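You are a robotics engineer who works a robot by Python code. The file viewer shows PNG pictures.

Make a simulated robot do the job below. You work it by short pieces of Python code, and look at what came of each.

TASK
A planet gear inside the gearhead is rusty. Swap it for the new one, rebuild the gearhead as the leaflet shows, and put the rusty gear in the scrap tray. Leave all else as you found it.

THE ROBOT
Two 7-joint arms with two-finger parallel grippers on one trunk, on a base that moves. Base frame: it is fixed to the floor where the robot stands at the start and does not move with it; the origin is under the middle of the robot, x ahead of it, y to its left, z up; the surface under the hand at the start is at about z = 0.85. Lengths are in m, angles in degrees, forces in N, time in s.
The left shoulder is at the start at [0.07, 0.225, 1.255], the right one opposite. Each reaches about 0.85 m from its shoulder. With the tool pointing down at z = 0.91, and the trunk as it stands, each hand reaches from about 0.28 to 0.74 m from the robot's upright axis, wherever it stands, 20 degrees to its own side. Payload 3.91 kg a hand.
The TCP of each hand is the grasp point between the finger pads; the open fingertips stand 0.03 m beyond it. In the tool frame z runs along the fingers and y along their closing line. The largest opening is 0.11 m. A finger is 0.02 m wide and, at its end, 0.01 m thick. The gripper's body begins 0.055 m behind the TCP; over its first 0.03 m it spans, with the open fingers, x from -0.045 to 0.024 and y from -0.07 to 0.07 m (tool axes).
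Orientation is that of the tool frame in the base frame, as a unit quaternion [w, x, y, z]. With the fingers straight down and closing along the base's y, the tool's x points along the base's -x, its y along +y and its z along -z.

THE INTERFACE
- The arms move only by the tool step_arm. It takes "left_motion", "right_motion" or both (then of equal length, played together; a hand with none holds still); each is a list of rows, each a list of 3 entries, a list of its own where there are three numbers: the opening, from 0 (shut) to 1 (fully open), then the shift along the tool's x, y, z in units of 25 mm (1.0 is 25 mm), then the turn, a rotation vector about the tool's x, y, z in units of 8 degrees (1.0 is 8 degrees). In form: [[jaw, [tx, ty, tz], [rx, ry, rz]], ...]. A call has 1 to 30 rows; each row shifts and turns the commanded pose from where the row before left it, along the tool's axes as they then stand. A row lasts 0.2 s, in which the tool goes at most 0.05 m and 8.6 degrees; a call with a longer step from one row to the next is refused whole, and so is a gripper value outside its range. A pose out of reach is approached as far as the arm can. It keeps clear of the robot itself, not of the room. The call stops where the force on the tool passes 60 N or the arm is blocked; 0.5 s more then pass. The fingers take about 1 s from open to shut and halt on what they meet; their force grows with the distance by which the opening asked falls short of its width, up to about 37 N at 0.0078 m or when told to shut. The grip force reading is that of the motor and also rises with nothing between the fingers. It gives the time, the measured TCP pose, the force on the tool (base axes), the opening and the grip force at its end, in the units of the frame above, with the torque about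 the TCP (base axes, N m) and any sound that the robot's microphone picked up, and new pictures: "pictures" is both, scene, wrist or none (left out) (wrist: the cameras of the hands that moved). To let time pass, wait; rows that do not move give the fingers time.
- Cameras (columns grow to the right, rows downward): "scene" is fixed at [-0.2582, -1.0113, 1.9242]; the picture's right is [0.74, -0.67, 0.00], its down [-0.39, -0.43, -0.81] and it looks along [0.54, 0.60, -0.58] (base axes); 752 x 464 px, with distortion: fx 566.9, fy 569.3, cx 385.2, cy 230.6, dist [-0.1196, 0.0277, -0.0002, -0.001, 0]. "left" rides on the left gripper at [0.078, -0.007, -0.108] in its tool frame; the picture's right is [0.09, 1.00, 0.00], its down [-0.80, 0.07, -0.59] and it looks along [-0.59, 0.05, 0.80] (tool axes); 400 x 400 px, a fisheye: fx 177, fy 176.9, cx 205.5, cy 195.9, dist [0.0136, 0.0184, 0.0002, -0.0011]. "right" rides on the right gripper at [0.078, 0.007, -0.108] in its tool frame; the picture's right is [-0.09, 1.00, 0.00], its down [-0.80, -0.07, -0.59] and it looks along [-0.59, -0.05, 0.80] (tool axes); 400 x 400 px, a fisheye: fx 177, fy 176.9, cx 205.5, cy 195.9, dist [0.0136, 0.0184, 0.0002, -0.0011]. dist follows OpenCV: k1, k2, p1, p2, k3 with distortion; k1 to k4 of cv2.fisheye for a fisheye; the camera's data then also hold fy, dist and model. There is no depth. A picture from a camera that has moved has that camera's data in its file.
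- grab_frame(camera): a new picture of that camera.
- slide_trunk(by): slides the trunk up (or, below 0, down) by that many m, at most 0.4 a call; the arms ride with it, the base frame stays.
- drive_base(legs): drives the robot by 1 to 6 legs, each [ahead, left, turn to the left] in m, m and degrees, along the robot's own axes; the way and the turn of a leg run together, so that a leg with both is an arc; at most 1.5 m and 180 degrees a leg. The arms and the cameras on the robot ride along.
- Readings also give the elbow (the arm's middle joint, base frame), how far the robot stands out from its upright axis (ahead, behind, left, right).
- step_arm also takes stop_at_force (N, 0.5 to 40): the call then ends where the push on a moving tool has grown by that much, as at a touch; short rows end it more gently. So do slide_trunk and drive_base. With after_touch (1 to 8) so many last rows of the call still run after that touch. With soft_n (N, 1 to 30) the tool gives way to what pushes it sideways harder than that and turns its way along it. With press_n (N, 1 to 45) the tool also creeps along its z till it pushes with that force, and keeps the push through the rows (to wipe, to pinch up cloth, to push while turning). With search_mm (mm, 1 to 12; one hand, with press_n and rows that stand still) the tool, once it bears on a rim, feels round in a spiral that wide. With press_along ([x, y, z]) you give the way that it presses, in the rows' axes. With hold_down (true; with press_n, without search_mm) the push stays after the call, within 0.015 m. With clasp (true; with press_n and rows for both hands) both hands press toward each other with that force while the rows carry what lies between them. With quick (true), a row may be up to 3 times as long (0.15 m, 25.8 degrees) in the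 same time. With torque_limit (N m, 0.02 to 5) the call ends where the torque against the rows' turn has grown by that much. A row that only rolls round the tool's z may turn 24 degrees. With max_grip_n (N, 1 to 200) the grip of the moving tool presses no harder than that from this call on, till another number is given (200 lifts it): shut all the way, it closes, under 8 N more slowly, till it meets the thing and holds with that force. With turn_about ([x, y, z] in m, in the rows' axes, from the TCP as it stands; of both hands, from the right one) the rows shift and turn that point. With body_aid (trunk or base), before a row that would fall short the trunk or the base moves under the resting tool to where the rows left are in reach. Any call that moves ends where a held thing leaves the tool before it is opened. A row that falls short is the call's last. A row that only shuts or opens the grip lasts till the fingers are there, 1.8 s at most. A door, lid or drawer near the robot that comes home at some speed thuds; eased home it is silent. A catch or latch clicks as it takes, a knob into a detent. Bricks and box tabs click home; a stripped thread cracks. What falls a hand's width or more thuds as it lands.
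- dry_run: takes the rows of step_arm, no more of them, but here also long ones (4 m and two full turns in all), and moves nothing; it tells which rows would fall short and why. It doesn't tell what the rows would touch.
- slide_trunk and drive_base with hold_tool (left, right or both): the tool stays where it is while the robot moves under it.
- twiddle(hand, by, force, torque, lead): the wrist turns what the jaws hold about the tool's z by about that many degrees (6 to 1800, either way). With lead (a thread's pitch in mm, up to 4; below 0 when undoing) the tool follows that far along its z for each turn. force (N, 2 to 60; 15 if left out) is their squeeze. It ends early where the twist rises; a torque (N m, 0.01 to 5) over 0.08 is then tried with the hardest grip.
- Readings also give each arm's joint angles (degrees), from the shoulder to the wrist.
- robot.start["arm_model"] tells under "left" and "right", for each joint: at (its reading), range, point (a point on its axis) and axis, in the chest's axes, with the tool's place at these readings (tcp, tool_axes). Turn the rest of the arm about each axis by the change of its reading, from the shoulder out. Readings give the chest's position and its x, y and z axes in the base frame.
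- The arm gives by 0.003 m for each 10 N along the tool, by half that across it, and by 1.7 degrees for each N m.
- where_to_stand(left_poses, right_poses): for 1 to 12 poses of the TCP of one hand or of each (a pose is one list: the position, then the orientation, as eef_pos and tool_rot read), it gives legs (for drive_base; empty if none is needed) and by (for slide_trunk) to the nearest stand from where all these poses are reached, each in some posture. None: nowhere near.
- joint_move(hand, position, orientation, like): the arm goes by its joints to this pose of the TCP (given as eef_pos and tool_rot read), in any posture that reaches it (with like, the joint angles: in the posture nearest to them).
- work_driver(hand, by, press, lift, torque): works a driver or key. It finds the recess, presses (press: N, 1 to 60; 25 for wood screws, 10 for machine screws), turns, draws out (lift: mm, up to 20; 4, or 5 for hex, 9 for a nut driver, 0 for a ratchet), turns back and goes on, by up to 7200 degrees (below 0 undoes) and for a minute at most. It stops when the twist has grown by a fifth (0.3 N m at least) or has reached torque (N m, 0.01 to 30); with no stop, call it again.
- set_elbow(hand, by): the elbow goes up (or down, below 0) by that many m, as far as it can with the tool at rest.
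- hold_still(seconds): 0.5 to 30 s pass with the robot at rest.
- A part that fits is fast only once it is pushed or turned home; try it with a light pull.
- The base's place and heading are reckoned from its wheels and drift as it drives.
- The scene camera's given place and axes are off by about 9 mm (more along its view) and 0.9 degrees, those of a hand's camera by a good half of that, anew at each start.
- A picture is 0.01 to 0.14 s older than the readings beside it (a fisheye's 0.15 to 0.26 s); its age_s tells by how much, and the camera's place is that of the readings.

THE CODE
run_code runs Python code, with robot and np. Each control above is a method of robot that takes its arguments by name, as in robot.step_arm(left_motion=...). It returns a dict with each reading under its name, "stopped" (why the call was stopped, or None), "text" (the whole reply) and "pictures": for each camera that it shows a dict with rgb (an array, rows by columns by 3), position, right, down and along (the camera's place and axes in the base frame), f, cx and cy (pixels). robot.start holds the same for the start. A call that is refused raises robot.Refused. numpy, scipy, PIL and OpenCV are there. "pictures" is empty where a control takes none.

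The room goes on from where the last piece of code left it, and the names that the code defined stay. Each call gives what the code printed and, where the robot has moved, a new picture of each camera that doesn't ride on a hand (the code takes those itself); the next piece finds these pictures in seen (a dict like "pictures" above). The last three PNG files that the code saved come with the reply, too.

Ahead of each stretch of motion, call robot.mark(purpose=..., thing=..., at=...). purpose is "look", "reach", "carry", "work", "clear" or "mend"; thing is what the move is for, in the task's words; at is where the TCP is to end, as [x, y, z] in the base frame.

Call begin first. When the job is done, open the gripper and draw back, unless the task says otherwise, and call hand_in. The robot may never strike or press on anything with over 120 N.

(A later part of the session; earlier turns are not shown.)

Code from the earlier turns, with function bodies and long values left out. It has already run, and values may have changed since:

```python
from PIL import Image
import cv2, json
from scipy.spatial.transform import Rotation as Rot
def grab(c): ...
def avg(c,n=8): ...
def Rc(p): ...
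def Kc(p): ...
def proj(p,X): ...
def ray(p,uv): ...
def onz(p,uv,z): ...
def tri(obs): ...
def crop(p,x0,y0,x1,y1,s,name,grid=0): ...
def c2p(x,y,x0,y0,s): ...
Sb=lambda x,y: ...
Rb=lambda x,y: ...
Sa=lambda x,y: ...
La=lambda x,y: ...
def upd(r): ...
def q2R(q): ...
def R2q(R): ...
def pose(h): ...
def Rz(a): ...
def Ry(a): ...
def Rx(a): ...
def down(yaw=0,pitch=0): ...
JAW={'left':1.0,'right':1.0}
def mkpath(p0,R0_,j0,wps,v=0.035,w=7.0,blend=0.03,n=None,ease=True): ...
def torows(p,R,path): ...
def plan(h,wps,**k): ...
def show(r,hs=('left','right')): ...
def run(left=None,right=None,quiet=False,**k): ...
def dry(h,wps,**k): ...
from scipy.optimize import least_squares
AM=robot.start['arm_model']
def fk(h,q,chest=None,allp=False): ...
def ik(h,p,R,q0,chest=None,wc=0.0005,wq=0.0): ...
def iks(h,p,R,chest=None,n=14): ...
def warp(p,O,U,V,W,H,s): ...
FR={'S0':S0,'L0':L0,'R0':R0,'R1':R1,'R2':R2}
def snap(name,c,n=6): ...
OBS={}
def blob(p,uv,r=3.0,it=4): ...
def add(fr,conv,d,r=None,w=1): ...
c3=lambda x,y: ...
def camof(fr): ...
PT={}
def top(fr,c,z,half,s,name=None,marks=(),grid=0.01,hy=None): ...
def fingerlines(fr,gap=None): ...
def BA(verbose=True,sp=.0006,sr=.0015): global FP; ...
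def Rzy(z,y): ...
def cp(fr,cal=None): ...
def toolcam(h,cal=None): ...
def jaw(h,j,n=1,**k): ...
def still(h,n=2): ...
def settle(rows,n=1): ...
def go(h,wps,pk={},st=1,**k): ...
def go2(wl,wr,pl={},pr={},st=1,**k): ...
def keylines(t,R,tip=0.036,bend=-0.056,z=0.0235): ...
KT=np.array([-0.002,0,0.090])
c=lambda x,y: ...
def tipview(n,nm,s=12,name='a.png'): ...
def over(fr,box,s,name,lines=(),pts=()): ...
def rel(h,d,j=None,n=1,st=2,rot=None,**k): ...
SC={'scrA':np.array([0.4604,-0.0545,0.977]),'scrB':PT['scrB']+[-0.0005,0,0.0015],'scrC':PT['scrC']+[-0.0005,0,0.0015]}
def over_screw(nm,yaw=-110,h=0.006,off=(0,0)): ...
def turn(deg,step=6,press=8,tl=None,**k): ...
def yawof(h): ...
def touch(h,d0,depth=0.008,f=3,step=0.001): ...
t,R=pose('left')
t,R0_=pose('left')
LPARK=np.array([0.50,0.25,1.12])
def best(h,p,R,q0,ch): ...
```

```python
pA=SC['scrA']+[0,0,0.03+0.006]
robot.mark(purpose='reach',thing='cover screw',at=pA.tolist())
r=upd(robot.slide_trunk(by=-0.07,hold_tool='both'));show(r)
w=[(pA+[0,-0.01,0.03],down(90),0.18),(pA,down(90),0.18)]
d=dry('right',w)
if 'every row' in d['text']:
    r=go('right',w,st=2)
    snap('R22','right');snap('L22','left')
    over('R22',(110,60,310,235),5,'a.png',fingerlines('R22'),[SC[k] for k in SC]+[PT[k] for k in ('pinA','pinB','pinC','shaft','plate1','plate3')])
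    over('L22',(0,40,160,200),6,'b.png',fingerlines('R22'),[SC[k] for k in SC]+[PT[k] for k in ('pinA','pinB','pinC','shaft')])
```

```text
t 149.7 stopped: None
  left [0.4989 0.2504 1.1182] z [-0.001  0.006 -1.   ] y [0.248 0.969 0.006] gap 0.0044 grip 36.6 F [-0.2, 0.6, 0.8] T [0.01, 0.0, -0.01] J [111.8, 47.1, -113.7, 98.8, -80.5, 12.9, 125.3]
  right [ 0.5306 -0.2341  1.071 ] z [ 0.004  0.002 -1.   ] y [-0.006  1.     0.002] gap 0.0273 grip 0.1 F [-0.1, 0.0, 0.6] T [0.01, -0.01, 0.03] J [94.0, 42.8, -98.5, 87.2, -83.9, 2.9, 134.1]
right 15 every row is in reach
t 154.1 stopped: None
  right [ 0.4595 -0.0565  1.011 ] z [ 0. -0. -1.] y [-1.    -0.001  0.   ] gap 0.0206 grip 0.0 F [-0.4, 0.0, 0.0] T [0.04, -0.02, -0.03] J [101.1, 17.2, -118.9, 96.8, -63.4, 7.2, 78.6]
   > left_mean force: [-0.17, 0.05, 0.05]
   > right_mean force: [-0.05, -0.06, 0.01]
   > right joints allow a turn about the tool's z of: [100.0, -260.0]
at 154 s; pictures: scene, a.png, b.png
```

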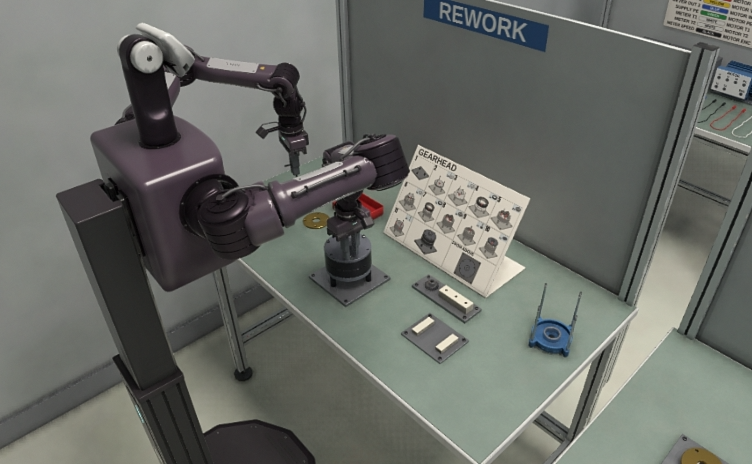

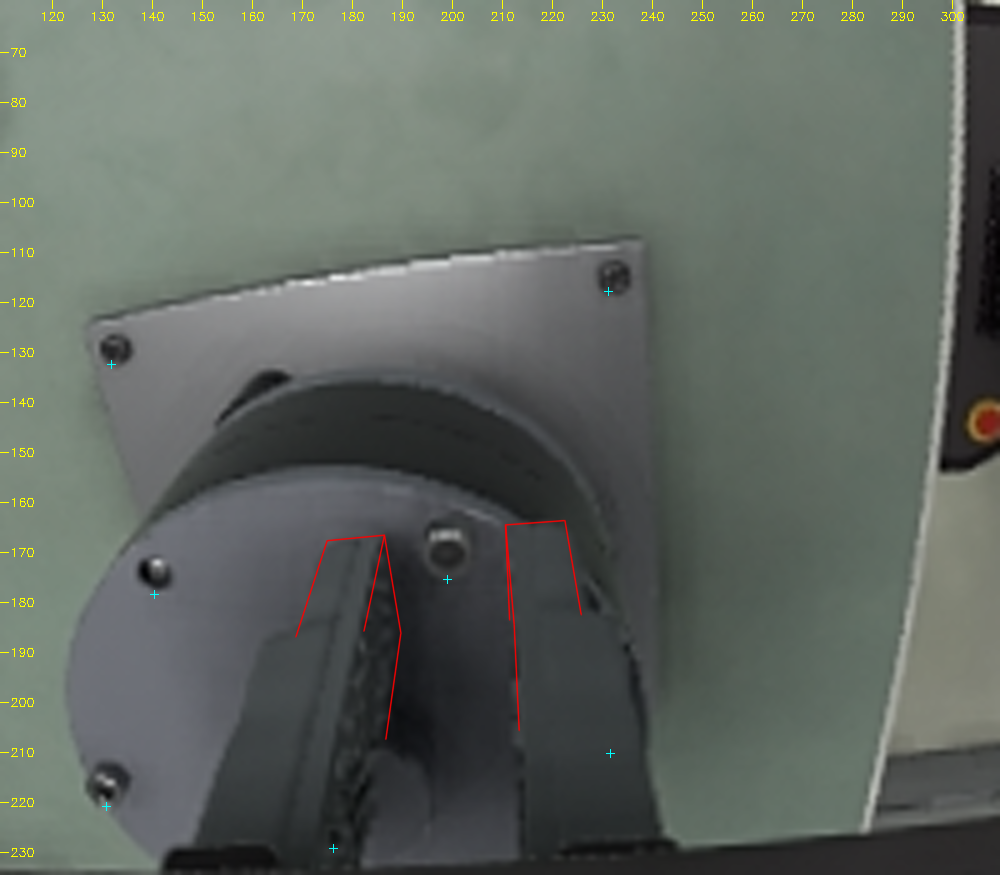

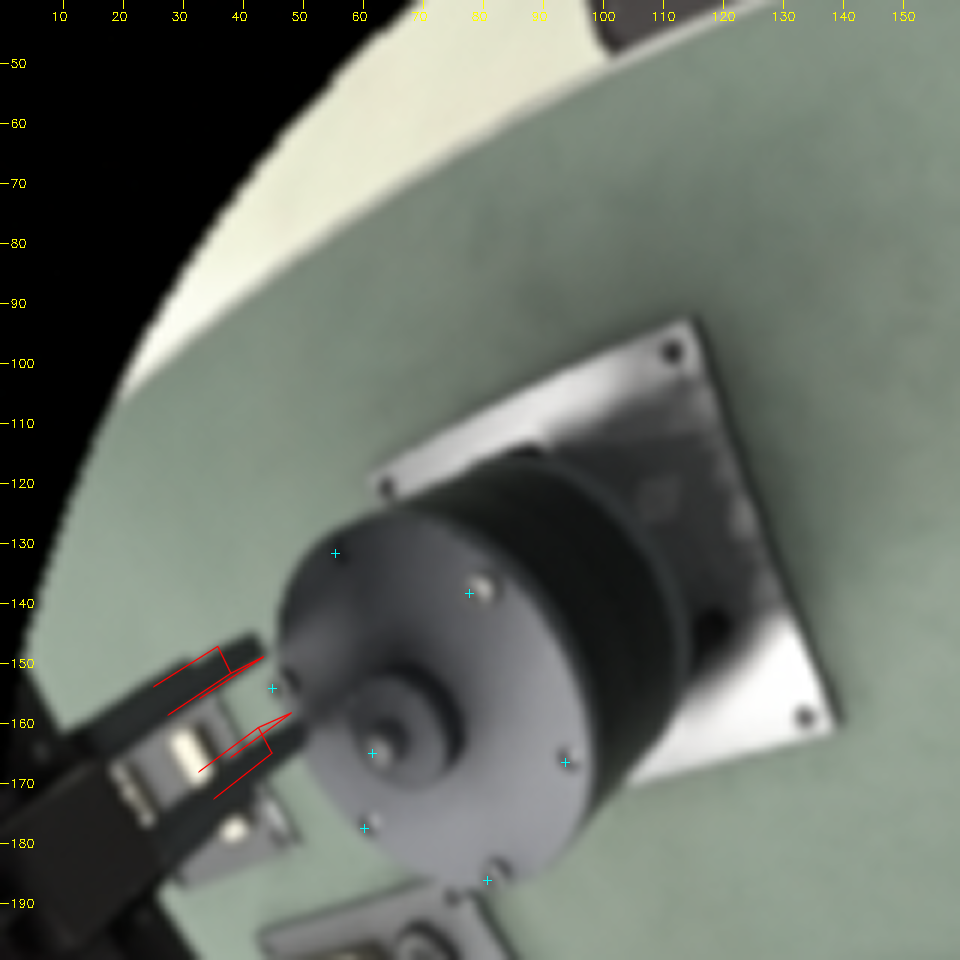

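```python
c=lambda x,y:c2p(x,y,110,60,5)
add('R22',c,dict(plate1=(614,276),plate3=(115,348)),4)
add('R22',c,dict(scrA=(447,553),scrC=(106,786),pinC=(155,572)),w=.7)
c=lambda x,y:c2p(x,y,0,40,6)
add('L22',c,dict(plate1=(387,488),plate2=(672,352),plate4=(805,717)),2.5)
add('L22',c,dict(scrB=(480,588),shaft=(380,750),pinB=(569,761),pinC=(370,826)),w=.4)
BA(['scrA','scrB','scrC','plate1','plate3','h1','h2','h3'],sp=.0015,sr=.002)
def intool(h,uv,z):
    return onz(toolcam(h),uv,z)
for z in (0.032,0.034,0.036,0.038): print(z,intool('right',OBS['R22','scrA'][0],z))
```

```text
far L22 plate1 [ 64.08333333 120.91666667] [ 64.38235635 122.27063404]
FP [0.0093 0.0012 0.0297]
left [ 1.5  5.   4.3 -3.   0.8 -5.5] +- [0.5 0.6 1.  2.4 2.3 2. ]
right [ 7.5 -3.7  6.4  2.7 -8.1 -1.5] +- [0.4 0.5 1.  2.  2.1 1.5]
scene [ 3.3  1.7 -8.4 -0.6 -9.4 -1.2] +- [4.1 4.5 4.4 3.5 3.2 2.9]
h1 [ 0.6359 -0.2507  0.8826] [0.8 0.7 1.4]
h2 [ 0.6368 -0.2857  0.8827] [0.8 0.8 1.4]
h3 [ 0.6378 -0.3209  0.8824] [0.8 0.9 1.4]
plate1 [ 0.4158 -0.0806  0.8609] [0.6 0.6 1.5]
plate3 [ 0.5662 -0.0766  0.8602] [0.7 0.7 1.6]
scrA [ 0.4611 -0.0549  0.9747] [0.6 0.7 1.3]
scrB [0.4583 0.045  0.9746] [0.7 0.8 1.4]
scrC [ 0.5476 -0.0029  0.9747] [0.7 0.7 1.3]
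L0 rms 0.17 [-0.1  0.4  0.3 -0.2 -0.   0. ] []
L22 rms 0.18 [-0.3  0.6 -0.5 -0.4 -0.8  0.3] []
L6 rms 0.18 [ 1.4  0.2  0.3  0.   1.  -0.1] []
R0 rms 0.23 [ 0.3  0.1  0.   0.2 -0.1 -0.8] [('scrA', [0.7, 0.9])]
R1 rms 0.12 [ 0.1 -0.5  0.3  0.   0.1  0. ] []
R2 rms 0.1 [ 0.1  0.1 -1.2  0.2 -0.3  0.2] []
R22 rms 0.08 [-0.5  3.1  1.3 -1.  -0.9 -2. ] []
R3 rms 0.15 [-1.5  0.1  0.4 -0.2 -0.3 -0.5] []
R4 rms 0.1 [-0.1 -0.5  1.1 -0.5 -0.7  0.5] []
R5 rms 0.06 [-0.7  1.7 -2.3 -0.7 -0.3  0.8] []
R6 rms 0.11 [-1.  -0.3  1.2  0.7 -0.2 -0.7] []
R9 rms 0.14 [-0.6 -0.3  1.3  0.4  0.1 -0.3] []
S0 rms 0.14 [ 0.2  0.1 -0.2 -0.  -0.2 -0. ] []
left finger rms 0.3
right finger rms 0.33
0.032 [ 0.00412034 -0.00011707  0.032     ]
0.034 [ 0.00307295 -0.00031133  0.034     ]
0.036 [ 0.00202557 -0.00050558  0.036     ]
0.038 [ 0.00097818 -0.00069983  0.038     ]
at 154 s; pictures: none, as the robot has not moved
```

```python
def touch_t(h,d0,depth=0.012,f=3,step=0.002,back=0.001,j=None):
    j=JAW[h] if j is None else j
    rows=[[j,(np.array(d0)/0.025).tolist(),[0,0,0]]]+[[j,[0,0,step/0.025],[0,0,0]]]*int(round(depth/step))
    k={}
    if back: rows+=[[j,[0,0,-back/0.025],[0,0,0]],[j,[0,0,0],[0,0,0]]];k['after_touch']=2
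    return run(**{h:rows},stop_at_force=f,**k)
r=touch_t('right',[0.002,-0.0005,0.003],depth=0.014)
snap('R23','right')
def tgrid(fr,z,name='a.png',half=0.03,s=14000,c=(0,0),marks=(),gam=1.0):
    """rectified view in the tool plane z: up=+x tool, right=+y tool"""
    q=dict(toolcam(camof(fr)));q['rgb']=(255*(FR[fr]['rgb']/255.)**gam).astype(np.uint8)
    im=warp(q,(c[0]+half,c[1]-half,z),(0,1,0),(-1,0,0),2*half,2*half,s).copy()
    P=lambda x,y:(int(round((y-c[1]+half)*s)),int(round((c[0]+half-x)*s)))
    st=5 if half<0.04 else 10
    for k in range(-200,201,st):
        u,v=P(k/1000,k/1000)
        cv2.line(im,(0,v),(10,v),(255,255,0),1);cv2.putText(im,str(k),(12,v+4),0,.4,(255,255,0),1)
        cv2.line(im,(u,0),(u,10),(255,255,0),1);cv2.putText(im,str(k),(u-8,22),0,.4,(255,255,0),1)
    for m in marks:
        if len(m)==2: cv2.drawMarker(im,P(*m),(255,0,0),cv2.MARKER_CROSS,11,1)
        else: cv2.circle(im,P(m[0],m[1]),int(round(m[2]*s)),(255,0,0),1,cv2.LINE_AA)
    if name: Image.fromarray(im).save(name)
    return im
tgrid('R23',0.026,half=0.02,s=20000,marks=[(0,0),(0,0,0.00425)],gam=0.7);
```

```text
t 156.5 stopped: None
  right [ 0.4606 -0.0571  1.0014] z [ 0. -0. -1.] y [-1.    -0.001  0.   ] gap 0.0206 grip 0.0 F [0.6, -0.5, -0.4] T [-0.02, -0.01, -0.02] J [99.9, 17.2, -119.4, 96.1, -62.7, 6.3, 78.0]
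   > right joints allow a turn about the tool's z of: [100.0, -260.0]
   > a touch in row 7; it went on from row 9
at 157 s; pictures: scene, a.png
```

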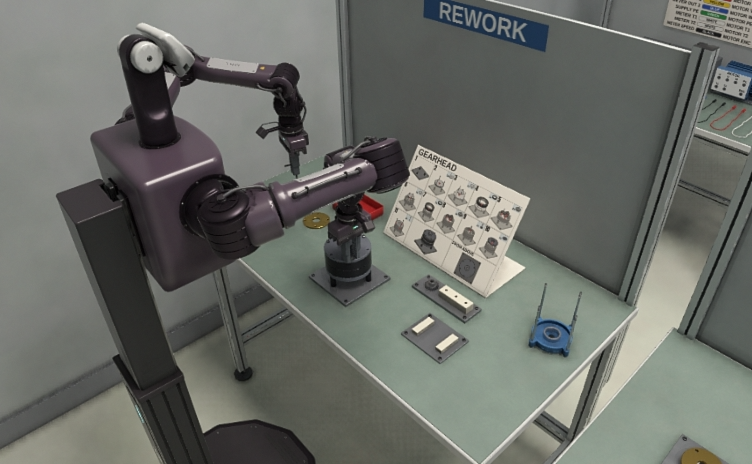

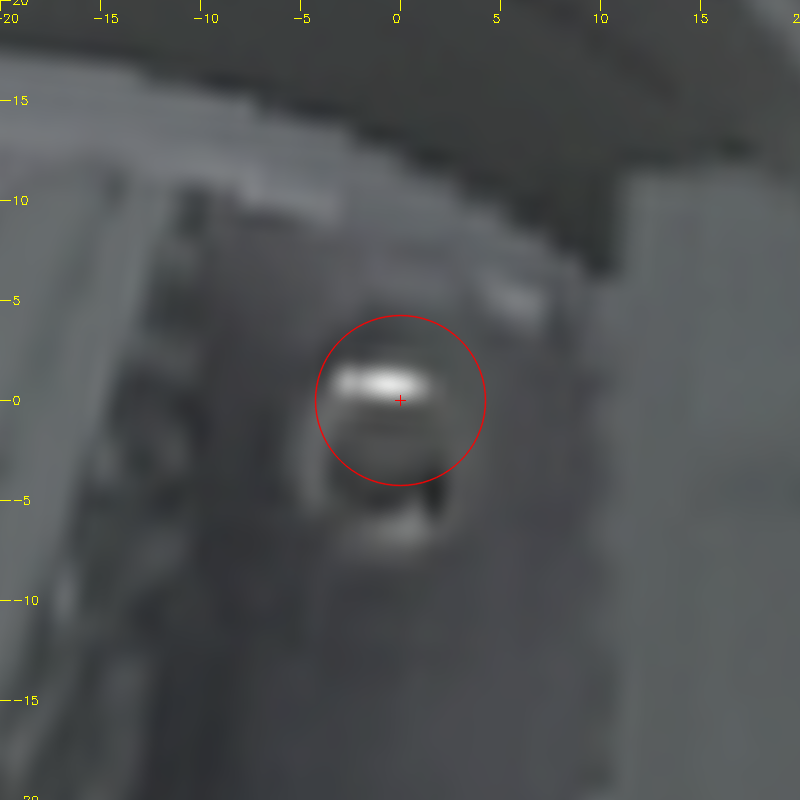

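```python
c=lambda x,y:c2p(x,y,110,60,5)
over('R23',(110,60,310,235),5,'a.png',fingerlines('R23'),[PT[k] for k in ('scrA','scrC','pinC','plate1','plate3')]);
def pnp(fr,obs,sp=.003,sr=.002,pts=None):
    """returns corrected tcp pose and camera"""
    pts=pts or PT;h=camof(fr);t0,R0_=FR[fr]['tcp'];tc=toolcam(h)
    X=np.array([pts[k] if isinstance(k,str) else k for k in obs]);U=np.array(list(obs.values()))
    def f(x):
        R=Rot.from_rotvec(x[3:])*R0_
        return np.r_[((proj(tc,R.inv().apply(X-t0-x[:3]))-U)/.25).ravel(),x[:3]/sp,x[3:]/sr]
    s=least_squares(f,np.zeros(6),x_scale=.001)
    print(fr,'d(mm,mrad)',(s.x*1000).round(1),'res',(s.fun[:-6]*.25).round(1))
    return t0+s.x[:3],Rot.from_rotvec(s.x[3:])*R0_
print(pnp('R22',{k:OBS['R22',k][0] for k in ('scrA','scrC','pinC','plate1','plate3')})[0])
for fr in ['R22','R23']:
    p=FR[fr];t,R=p['tcp']
    print(fr,t,(R.inv().apply(p['position']-t)*1000).round(1),p['position'])
```

```text
R22 d(mm,mrad) [ 1.1  3.2  0.8  0.3 -1.8  0.9] res [ 0.1 -0.1 -0.   0.   0.1  0.1 -0.1 -0.  -0.2  0.1]
[ 0.46055577 -0.05332747  1.01178727]
R22 [ 0.4595 -0.0565  1.011 ] [  77.6    5.5 -111.2] [ 0.4541 -0.1341  1.1222]
R23 [ 0.4606 -0.0571  1.0014] [  78.8    7.1 -109.5] [ 0.4536 -0.1359  1.1109]
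at 157 s; pictures: a.png
```

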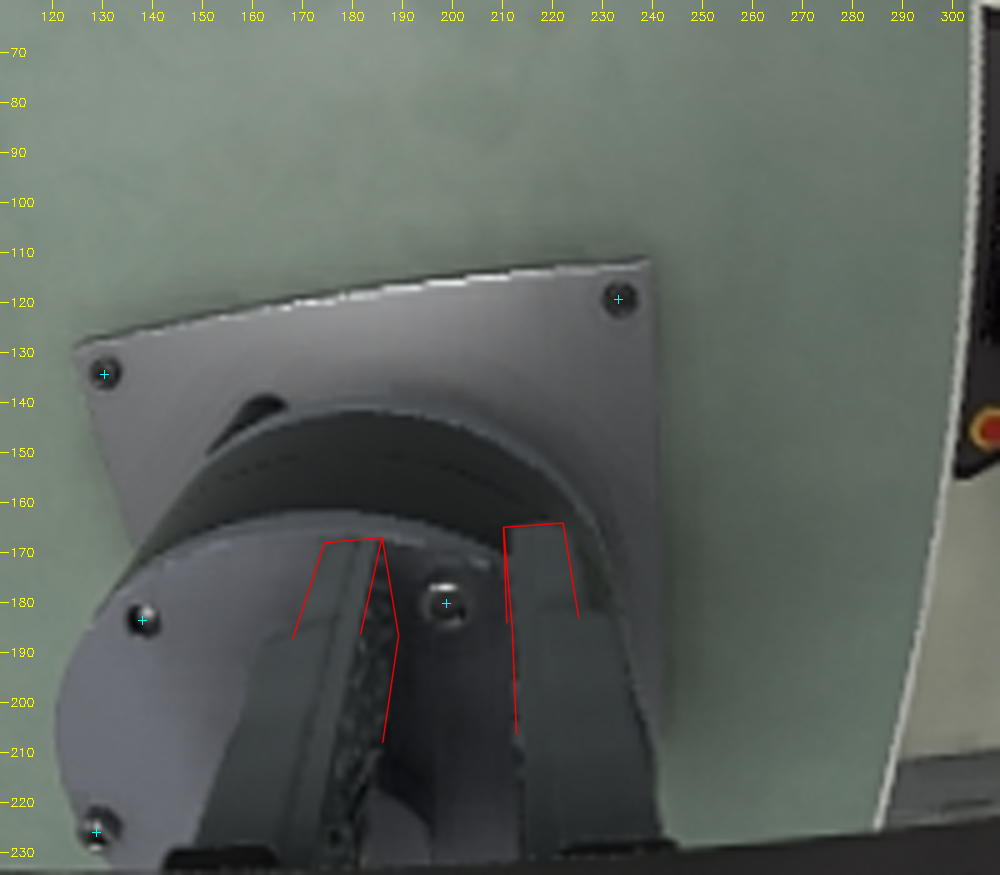

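```python
for k in [k for k in OBS if k[0] in('R22','L22')]: del OBS[k]
add('R23',c,dict(plate1=(619,298),plate3=(104,374)),4)
add('R23',c,dict(scrA=(444,604),scrC=(98,832),pinC=(143,619)),w=.7)
BA(['scrA','scrB','scrC','h1','h2','h3'],sp=.001,sr=.0015)
print(intool('right',OBS['R23','scrA'][0],0.0255))
def relt(h,d,j=None,n=1,st=1,rot=(0,0,0),**k):
    j=JAW[h] if j is None else j
    return run(**{h:settle([[j,(np.array(d)/0.025/n).tolist(),(np.array(rot)/8/n).tolist()]]*n,st)},**k)
robot.mark(purpose='work',thing='cover screw',at=(pose('right')[0]+[0,0.0025,0.006]).tolist())
r=relt('right',[-0.0023,-0.0006,0],j=0.15,st=0)
r=upd(robot.twiddle(hand='right',by=-1800,lead=-0.8,force=15));show(r,['right'])
snap('R24','right');over('R24',(150,130,250,220),9,'a.png')
```

```text
FP [0.0093 0.0012 0.0297]
left [ 1.2  5.1  4.3 -2.6  2.4 -5.2] +- [0.4 0.6 0.9 2.4 2.2 1.9]
right [ 7.6 -3.8  6.3  2.7 -8.9 -1.8] +- [0.3 0.5 0.8 1.8 1.9 1.4]
scene [ 3.3  1.3 -9.2 -0.8 -9.4 -0.9] +- [4.  4.4 3.8 3.2 2.9 2.5]
h1 [ 0.6362 -0.2505  0.8825] [0.7 0.5 1.3]
h2 [ 0.6371 -0.2855  0.8827] [0.7 0.6 1.3]
h3 [ 0.6381 -0.3208  0.8824] [0.7 0.7 1.3]
scrA [ 0.4614 -0.0547  0.9751] [0.5 0.6 1.2]
scrB [0.4584 0.045  0.9752] [0.6 0.7 1.3]
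scrC [ 0.5476 -0.0026  0.975 ] [0.6 0.6 1.2]
L0 rms 0.17 [-0.1  0.6 -0.1 -0.5 -0.3 -0.1] []
L6 rms 0.17 [1.3 0.1 0.3 0.1 0.8 0.2] []
R0 rms 0.24 [ 0.5  0.2 -0.1  0.   0.3 -0.3] [('scrA', [0.7, 1.0])]
R1 rms 0.14 [ 0.2 -0.4  0.3 -0.   0.2  0. ] []
R2 rms 0.11 [ 0.3  0.1 -0.8  0.2 -0.   0.2] []
R23 rms 0.12 [-0.   0.3  0.1 -0.2 -0.8 -1.1] []
R3 rms 0.15 [-1.1  0.2  0.3 -0.2 -0.3 -0.4] []
R4 rms 0.1 [ 0.  -0.5  0.9 -0.3 -0.5  0.3] []
R5 rms 0.07 [-0.6  1.6 -2.4 -0.6 -0.2  0.6] []
R6 rms 0.11 [-0.8 -0.4  1.   0.5 -0.2 -0.6] []
R9 rms 0.15 [-0.3 -0.2  1.1  0.2  0.1 -0.3] []
S0 rms 0.14 [ 0.1  0.  -0.1 -0.  -0.1 -0. ] []
left finger rms 0.3
right finger rms 0.33
[-0.00223425 -0.0010866   0.0255    ]
t 157.4 stopped: None
  right [ 0.4601 -0.0542  1.0018] z [-0.001 -0.001 -1.   ] y [-1.    -0.001  0.001] gap 0.0167 grip 0.0 F [-0.8, 0.1, 0.2] T [0.02, -0.01, -0.02] J [99.9, 16.8, -119.2, 95.7, -63.0, 6.6, 78.1]
   > right joints allow a turn about the tool's z of: [100.0, -260.0]
t 227.6 stopped: None
  right [ 0.4593 -0.0552  1.0047] z [ 0.004 -0.009 -1.   ] y [ 0.483  0.876 -0.006] gap 0.0165 grip 0.0 F [-0.3, 0.0, 0.0] T [-0.01, 0.01, 0.02] J [97.4, 17.7, -115.7, 95.1, -66.6, 4.6, -164.3]
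   > left_mean force: [0.01, -0.15, -0.26]
   > right_mean force: [0.28, 0.51, -0.31]
   > fingers rolled: -1140.0
   > strokes: 7
at 228 s; pictures: scene, a.png
```

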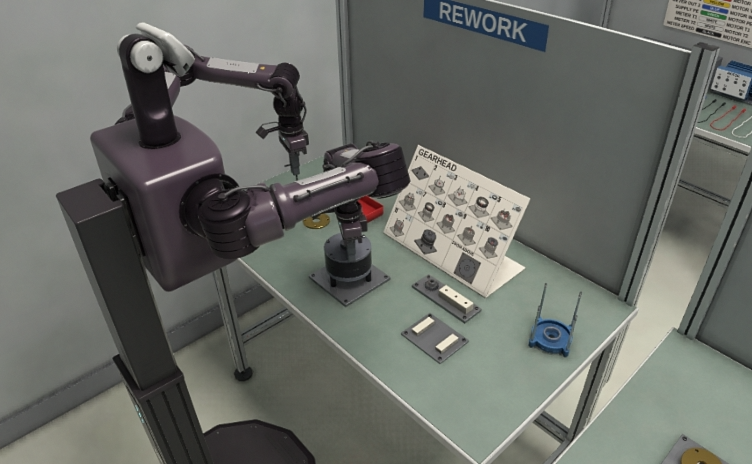

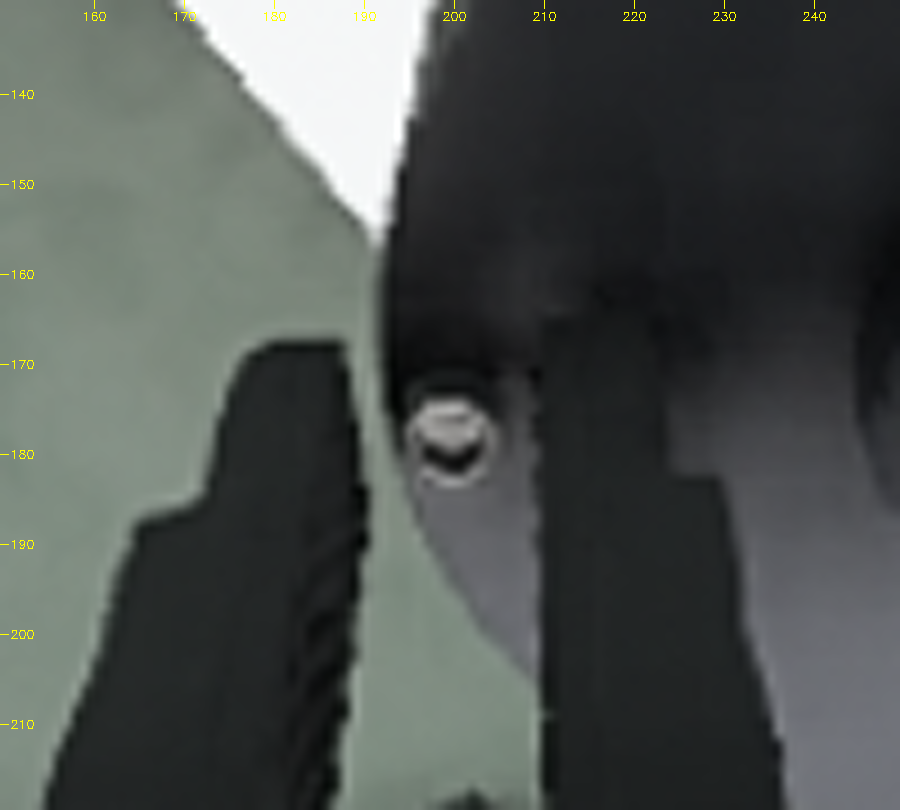

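```python
JAW['right']=0.15
r=upd(robot.twiddle(hand='right',by=-1800,lead=-0.8,force=15));show(r,['right'])
snap('R25','right');snap('L25','left')
Image.fromarray(np.hstack([over('R25',(165,150,235,220),9,None),over('L25',(25,130,95,200),9,None)])).save('a.png')
```

```text
t 279.1 stopped: it has come off its thread and is still held
  right [ 0.4609 -0.0534  1.0108] z [ 0.01  -0.011 -1.   ] y [ 0.471  0.882 -0.005] gap 0.0087 grip 16.2 F [0.7, -0.2, -0.1] T [-0.02, 0.02, 0.01] J [97.3, 18.6, -113.5, 95.8, -68.6, 3.8, -165.3]
   > fingers rolled: -720.0
   > strokes: 5
   > stopped: it has come off its thread and is still held
at 279 s; pictures: scene, a.png
```

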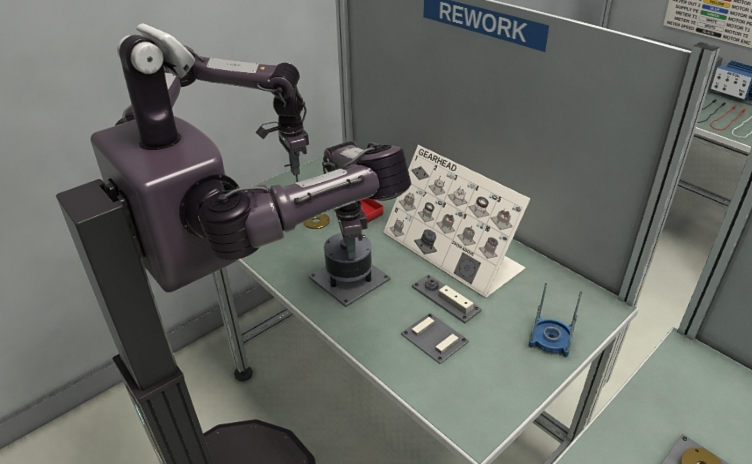

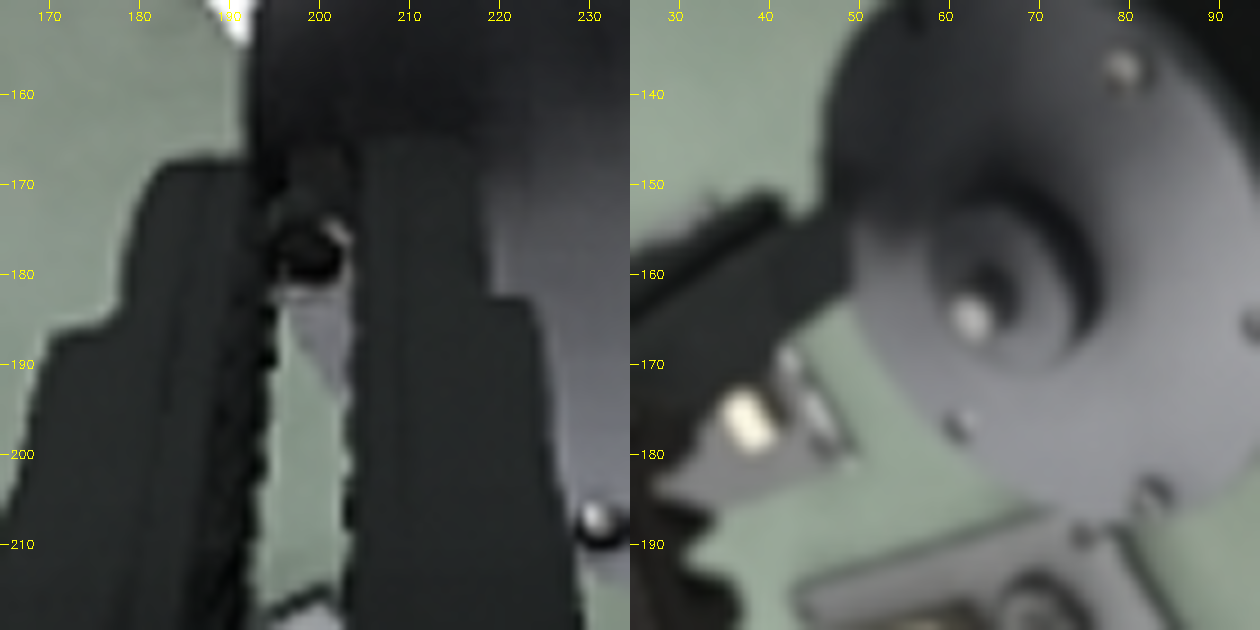

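```python
JAW['right']=0.0
def wait(s=0.5,hs=()):
    r=upd(robot.hold_still(seconds=s))
    if hs: show(r,hs)
    return r
t,R=pose('right')
robot.mark(purpose='carry',thing='cover screw',at=[0.6362,-0.2505,0.96])
r=go('right',[(t+[0,0,0.04],down(290),0),(t+[0,0,0.085],down(240),0)],pk=dict(v=0.012),st=2)
snap('R26','right');snap('L26','left');snap('S26','scene')
t,R=pose('right');L=[t+R.apply([[0,0,0.0255],[0,0,0.1005]])]
Image.fromarray(np.hstack([over('R26',(170,120,230,200),9,None,L),over('L26',(5,130,85,210),9,None,L),over('S26',(330,190,380,270),9,None,L)])).save('a.png')
```

```text
t 282.5 stopped: None
  right [ 0.4604 -0.0545  1.0975] z [ 0.  0. -1.] y [ 0.868 -0.496  0.   ] gap 0.0087 grip 16.7 F [0.2, -0.9, -0.7] T [0.0, 0.0, -0.01] J [109.4, 20.0, -112.4, 100.5, -71.4, 15.0, -70.8]
   > left_mean force: [0.01, 0.19, -0.8]
   > right_mean force: [0.13, 0.16, 0.09]
   > right joints allow a turn about the tool's z of: [240.0, -120.0]
at 283 s; pictures: scene, a.png
```

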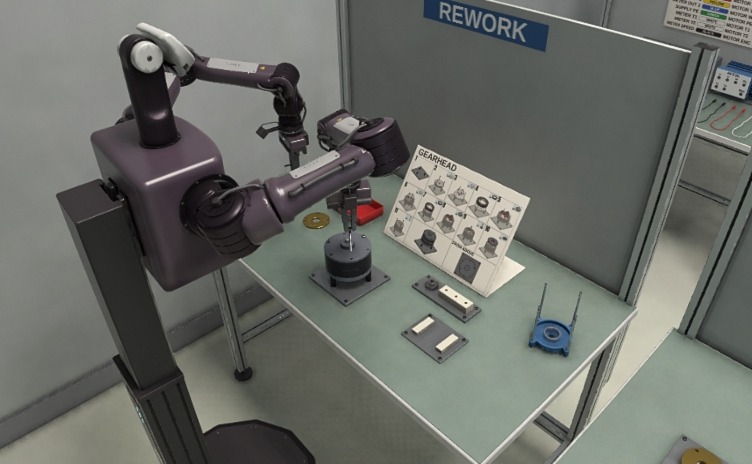

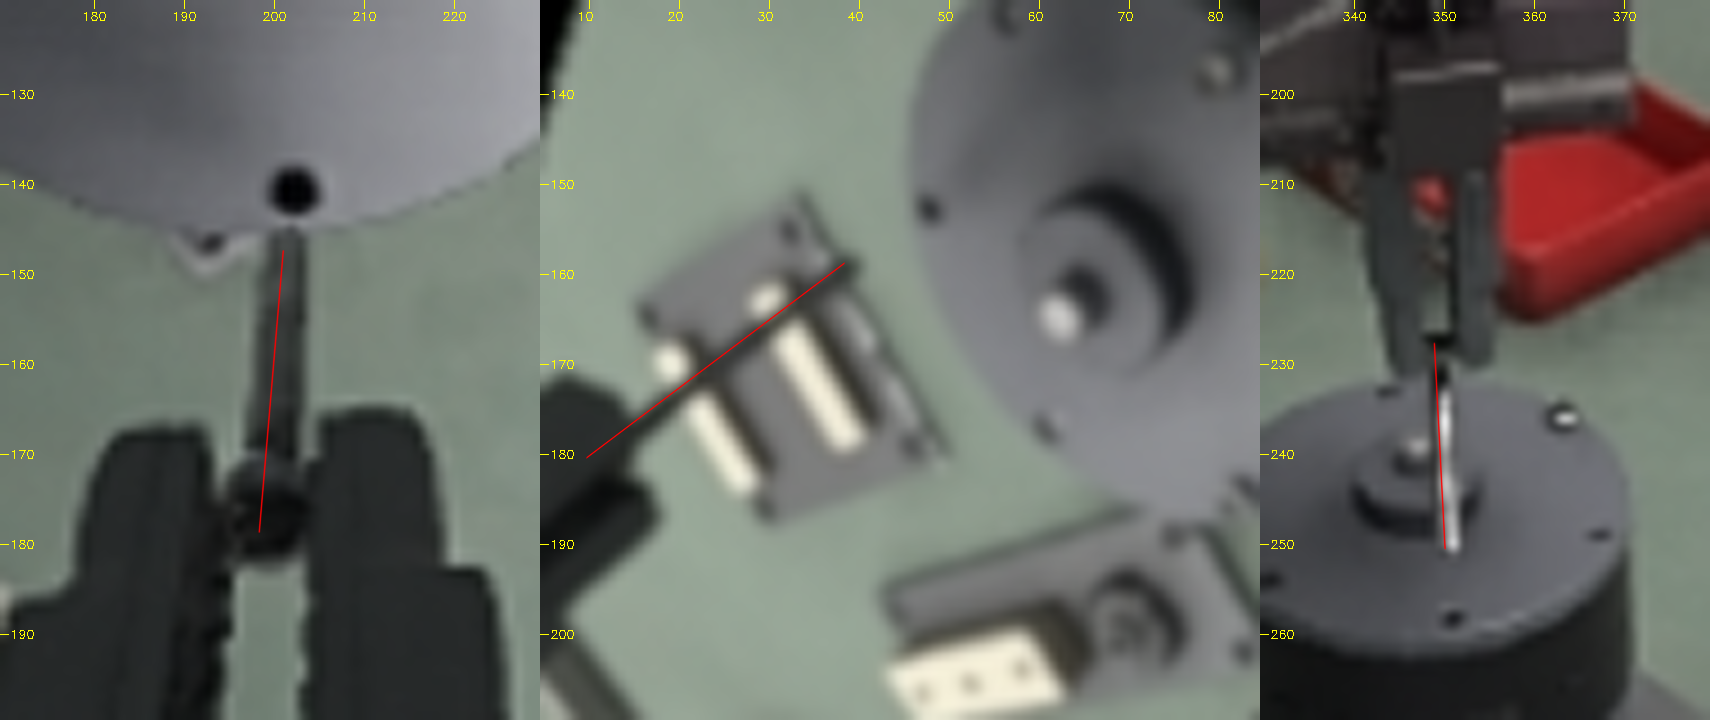

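```python
SL=0.1005
def holeview(fr,Xh,z=None,name='a.png',tipz=SL):
    t,R=FR[fr]['tcp'];zt=R.inv().apply(Xh-t)
    a=tgrid(fr,zt[2],None,half=0.015,s=20000,marks=[zt[:2]],gam=.8);b=tgrid(fr,tipz,None,half=0.015,s=20000,marks=[(0,0,0.0025)],gam=.8)
    Image.fromarray(np.hstack([a,b])).save(name)
    u=blob(FR[fr],proj(cp(fr),Xh),3.0);print('hole in tool, predicted',zt.round(4),'blob',u.round(1),intool('right',u,zt[2]).round(4))
p=PT['h3']+[0,0,SL+0.012]
w=[(p+[0,0.01,0.04],down(185),0),(p,down(180),0)]
dry('right',w)
r=go('right',w,st=0);wait()
snap('R27','right');holeview('R27',PT['h3'])
```

```text
right 12 every row is in reach
t 286.0 stopped: None
  right [ 0.6375 -0.3202  0.994 ] z [ 0.008  0.004 -1.   ] y [-0.006 -1.    -0.004] gap 0.0087 grip 16.1 F [0.2, 0.1, 0.5] T [0.01, 0.0, 0.03] J [91.1, 24.6, -123.5, 42.3, -66.3, 24.4, -66.9]
   > right joints allow a turn about the tool's z of: [270.0, -120.0]
hole in tool, predicted [-0.0003  0.0008  0.1116] blob [201.3 145.5] [-0.002  -0.001   0.1116]
at 286 s; pictures: scene, a.png
```

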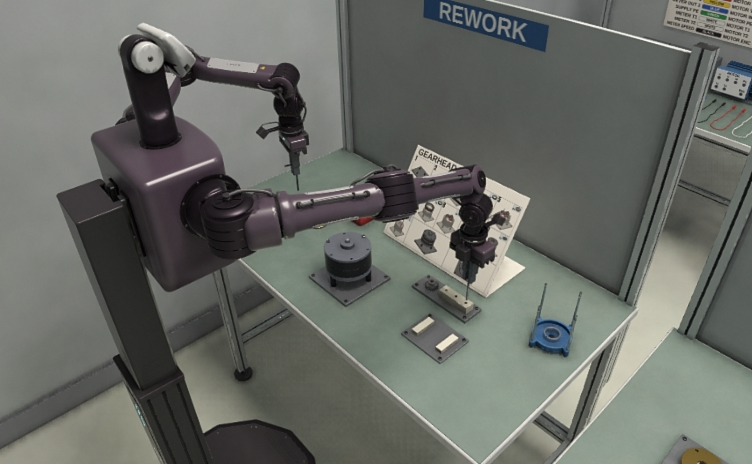

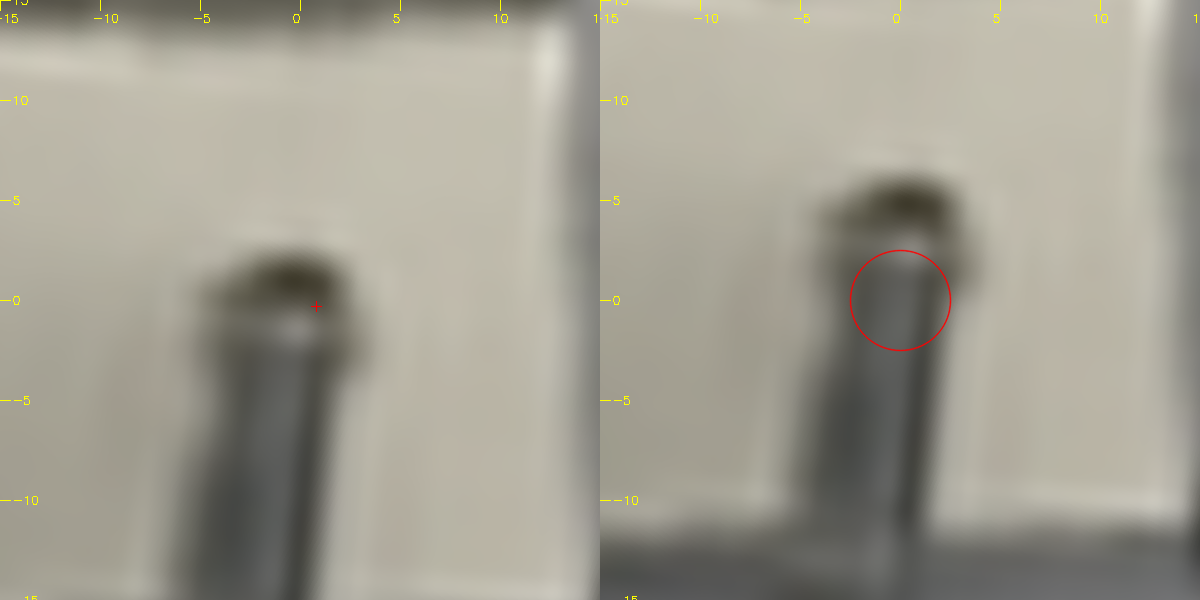

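```python
def offs(fr,names,r=3.5,pts=None):
    pts=pts or PT;t,R=FR[fr]['tcp'];out=[];h=camof(fr)
    for k in names:
        zt=R.inv().apply(pts[k]-t);u=blob(FR[fr],proj(toolcam(h),zt),r,8);d=intool(h,u,zt[2])-zt;out.append(d);print(k,u.round(1),(d*1000).round(1))
    return np.mean(out,0)
d=offs('R27',['h2','h1']);t,R=pose('right');print('hole',(R.inv().apply(PT['h3']-t)+d).round(4))
print(intool('right',(201.7,144.8),SL))
tgrid('R26',SL,'a.png',half=0.012,s=25000,marks=[(0,0,0.0025)],gam=.8);
```

```text
h2 [174.3 148.7] [-1.1 -1.9 -0. ]
h1 [149.6 152.6] [-1.4 -1.7  0. ]
hole [-0.0015 -0.001   0.1116]
[0.00290675 0.00029961 0.1005    ]
at 286 s; pictures: a.png
```

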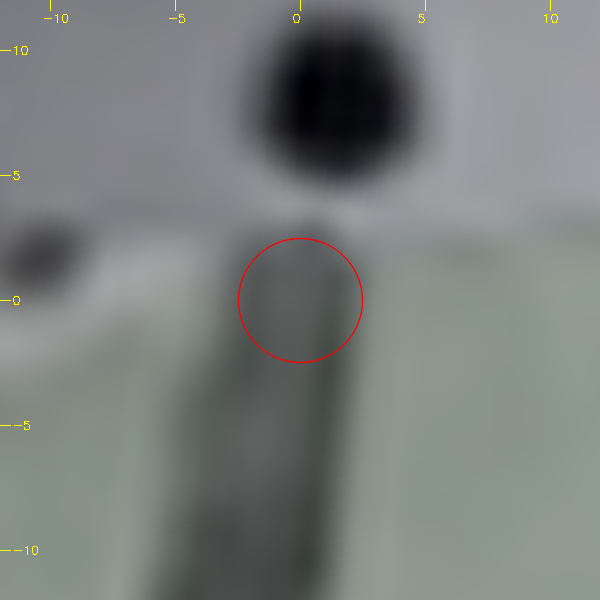

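```python
def lower(h,d0,depth,f=4,step=0.004,j=None,back=0):
    j=JAW[h] if j is None else j;t,R=pose(h);dn=R.inv().apply([0,0,-1])
    n=int(np.ceil(depth/step))
    rows=[[j,(np.array(d0)/0.025).tolist(),[0,0,0]]]+[[j,(dn*depth/n/0.025).tolist(),[0,0,0]]]*n
    k={}
    if back: rows+=[[j,(-dn*back/0.025).tolist(),[0,0,0]],[j,[0,0,0],[0,0,0]]];k['after_touch']=2
    return run(**{h:rows},stop_at_force=f,**k)
r=lower('right',[-0.0018,-0.0009,0.003],0.042)
print('tip z',pose('right')[0][2]-SL)
```

```text
t 289.2 stopped: stopped in row 11 (right hand): the force on the tool changed by as much as was asked; the commanded pose now lies on the row's line, as far along as the tool got
  right [ 0.637  -0.3188  0.9596] z [ 0.006  0.002 -1.   ] y [-0.002 -1.    -0.002] gap 0.0087 grip 17.5 F [0.1, -0.1, 0.3] T [0.0, -0.02, 0.0] J [86.7, 22.3, -124.1, 37.9, -63.2, 24.8, -67.0]
   > right joints allow a turn about the tool's z of: [270.0, -120.0]
   > stopped in row 11 (right hand): the force on the tool changed by as much as was asked; the commanded pose now lies on the row's line, as far along as the tool got
tip z 0.8591
at 289 s; pictures: scene
```

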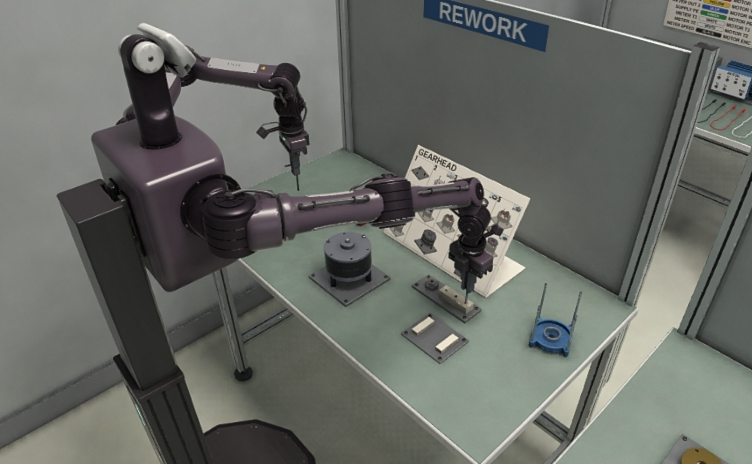

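```python
PARK={'h3':pose('right')}
robot.mark(purpose='clear',thing='cover screw',at=(pose('right')[0]+[0,0,0.03]).tolist())
r=jaw('right',0.17,quiet=True)
def headview(fr,z,name='a.png'):
    return tgrid(fr,z,name,half=0.015,s=20000,marks=[(0,0),(0,0,0.00425)],gam=0.7)
t,R=pose('right');p=PT['scrC']+[0,0,0.034]
robot.mark(purpose='reach',thing='cover screw',at=(p-[0,0,0.007]).tolist())
r=go('right',[(t+[0,0,0.045],R,0.17),(p+[0.01,-0.04,0.035],down(155),0.17),(p+[0,0,0.02],down(150),0.17),(p,down(150),0.17)],st=0);wait()
snap('R28','right');t,R=pose('right');zt=R.inv().apply(PT['scrC']-t);print(zt)
headview('R28',zt[2]);over('R28',(110,60,310,235),4,'b.png',pts=[PT[k] for k in ('scrC','pinC','pinB','plate4','plate3')]);
```

```text
t 293.8 stopped: None
  right [ 0.5486 -0.0045  1.0111] z [-0.004  0.001 -1.   ] y [-0.504 -0.864  0.001] gap 0.0186 grip 0.1 F [-0.8, -0.8, 0.1] T [0.0, 0.0, 0.04] J [92.5, 2.6, -112.1, 63.6, -71.2, 11.9, 2.7]
   > right joints allow a turn about the tool's z of: [180.0, -200.0]
[-0.00148196 -0.00101567  0.03618007]
at 294 s; pictures: scene, a.png, b.png
```

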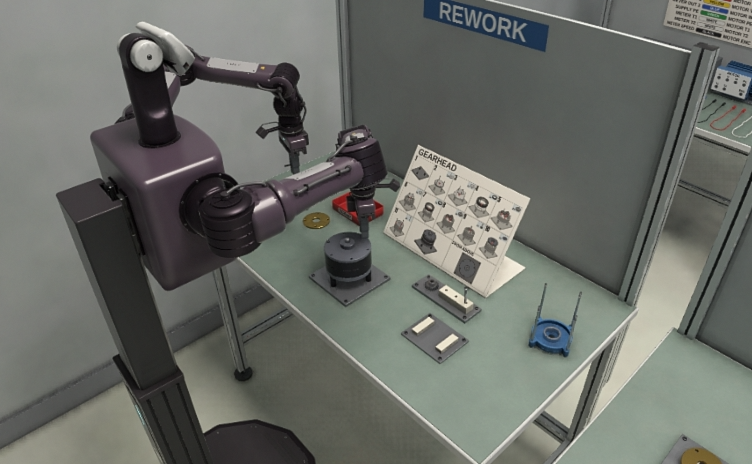

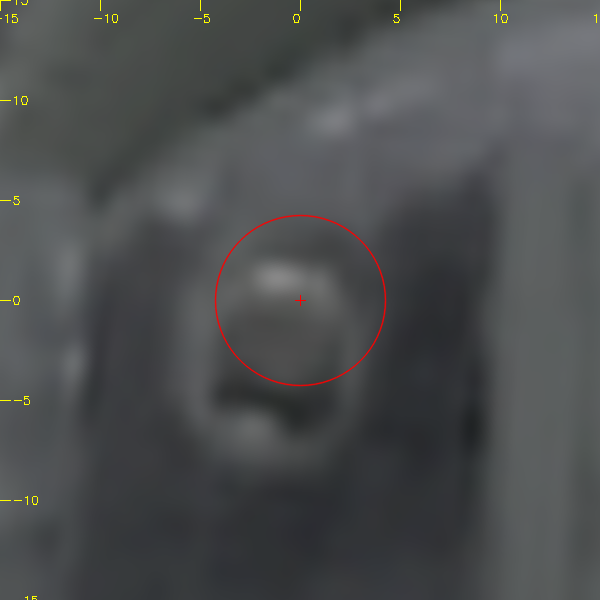

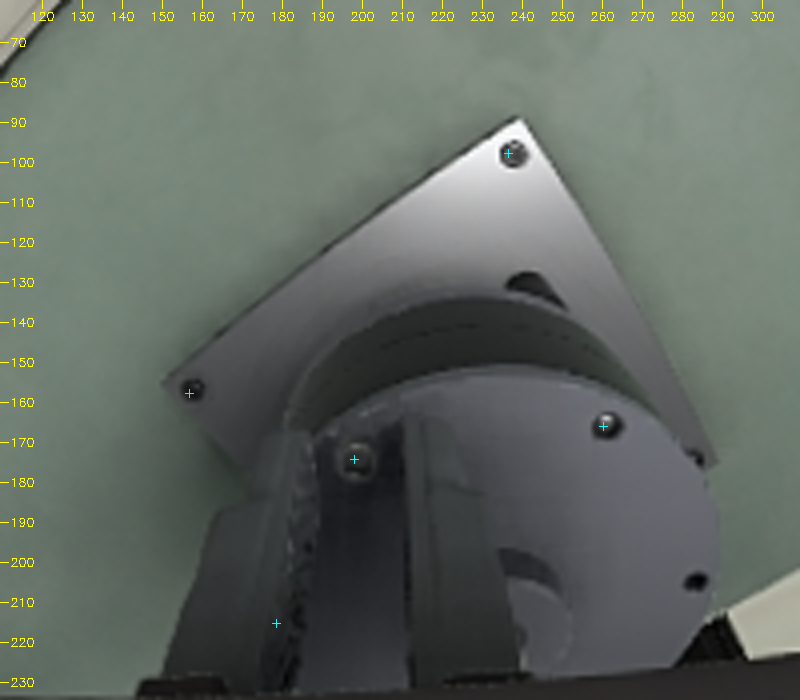

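```python
c=lambda x,y:c2p(x,y,110,60,4)
add('R28',c,dict(plate3=(513,153),plate4=(192,390)),4);add('R28',c,dict(scrC=(356,463),pinC=(607,425)),w=.7)
add('R27',lambda x,y:(x,y),dict(h2=(174.3,148.7),h1=(149.6,152.6)))
r=touch_t('right',[-0.0022,-0.001,0.004],depth=0.012,j=0.16)
snap('R29','right');headview('R29',0.0255)
def spin_out():
    for i in range(4):
        r=upd(robot.twiddle(hand='right',by=-1800,lead=-0.8,force=15));show(r,['right'])
        if r['stopped']: break
    JAW['right']=0.0 if r['stopped'] and 'still held' in r['stopped'] else 0.15
    return r
if abs(pose('right')[0][2]-1.0015)<0.002:
    robot.mark(purpose='work',thing='cover screw',at=(pose('right')[0]+[0,0,0.009]).tolist())
    r=spin_out()
    snap('R30','right');over('R30',(165,150,235,220),9,'b.png')
```

```text
t 296.8 stopped: None
  right [ 0.5465 -0.0035  1.0017] z [-0.004 -0.001 -1.   ] y [-0.504 -0.864  0.003] gap 0.0175 grip 0.0 F [-1.0, -0.7, 0.1] T [-0.01, -0.01, 0.0] J [91.5, 2.2, -112.4, 63.0, -70.5, 11.3, 2.6]
   > right joints allow a turn about the tool's z of: [180.0, -200.0]
   > a touch in row 6; it went on from row 8
t 366.8 stopped: None
  right [ 5.4750e-01 -6.0000e-04  1.0058e+00] z [-0.021 -0.001 -1.   ] y [ 0.479  0.878 -0.011] gap 0.0157 grip 0.2 F [0.5, 0.2, 1.1] T [0.01, 0.01, 0.01] J [101.5, -2.7, -130.2, 67.5, -55.5, 26.3, -167.4]
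   > left_mean force: [-0.07, 0.01, -0.28]
   > right_mean force: [-0.46, 0.42, -0.01]
   > fingers rolled: -1080.0
   > strokes: 7
t 418.8 stopped: it has come off its thread and is still held
  right [ 0.5469 -0.0028  1.0153] z [-0.023 -0.009 -1.   ] y [ 0.468  0.884 -0.018] gap 0.0077 grip 26.2 F [-0.5, 0.0, -0.8] T [-0.03, 0.01, -0.02] J [99.4, -1.6, -125.1, 65.6, -61.5, 23.4, -172.2]
   > fingers rolled: -720.0
   > strokes: 5
   > stopped: it has come off its thread and is still held
at 419 s; pictures: scene, a.png, b.png
```

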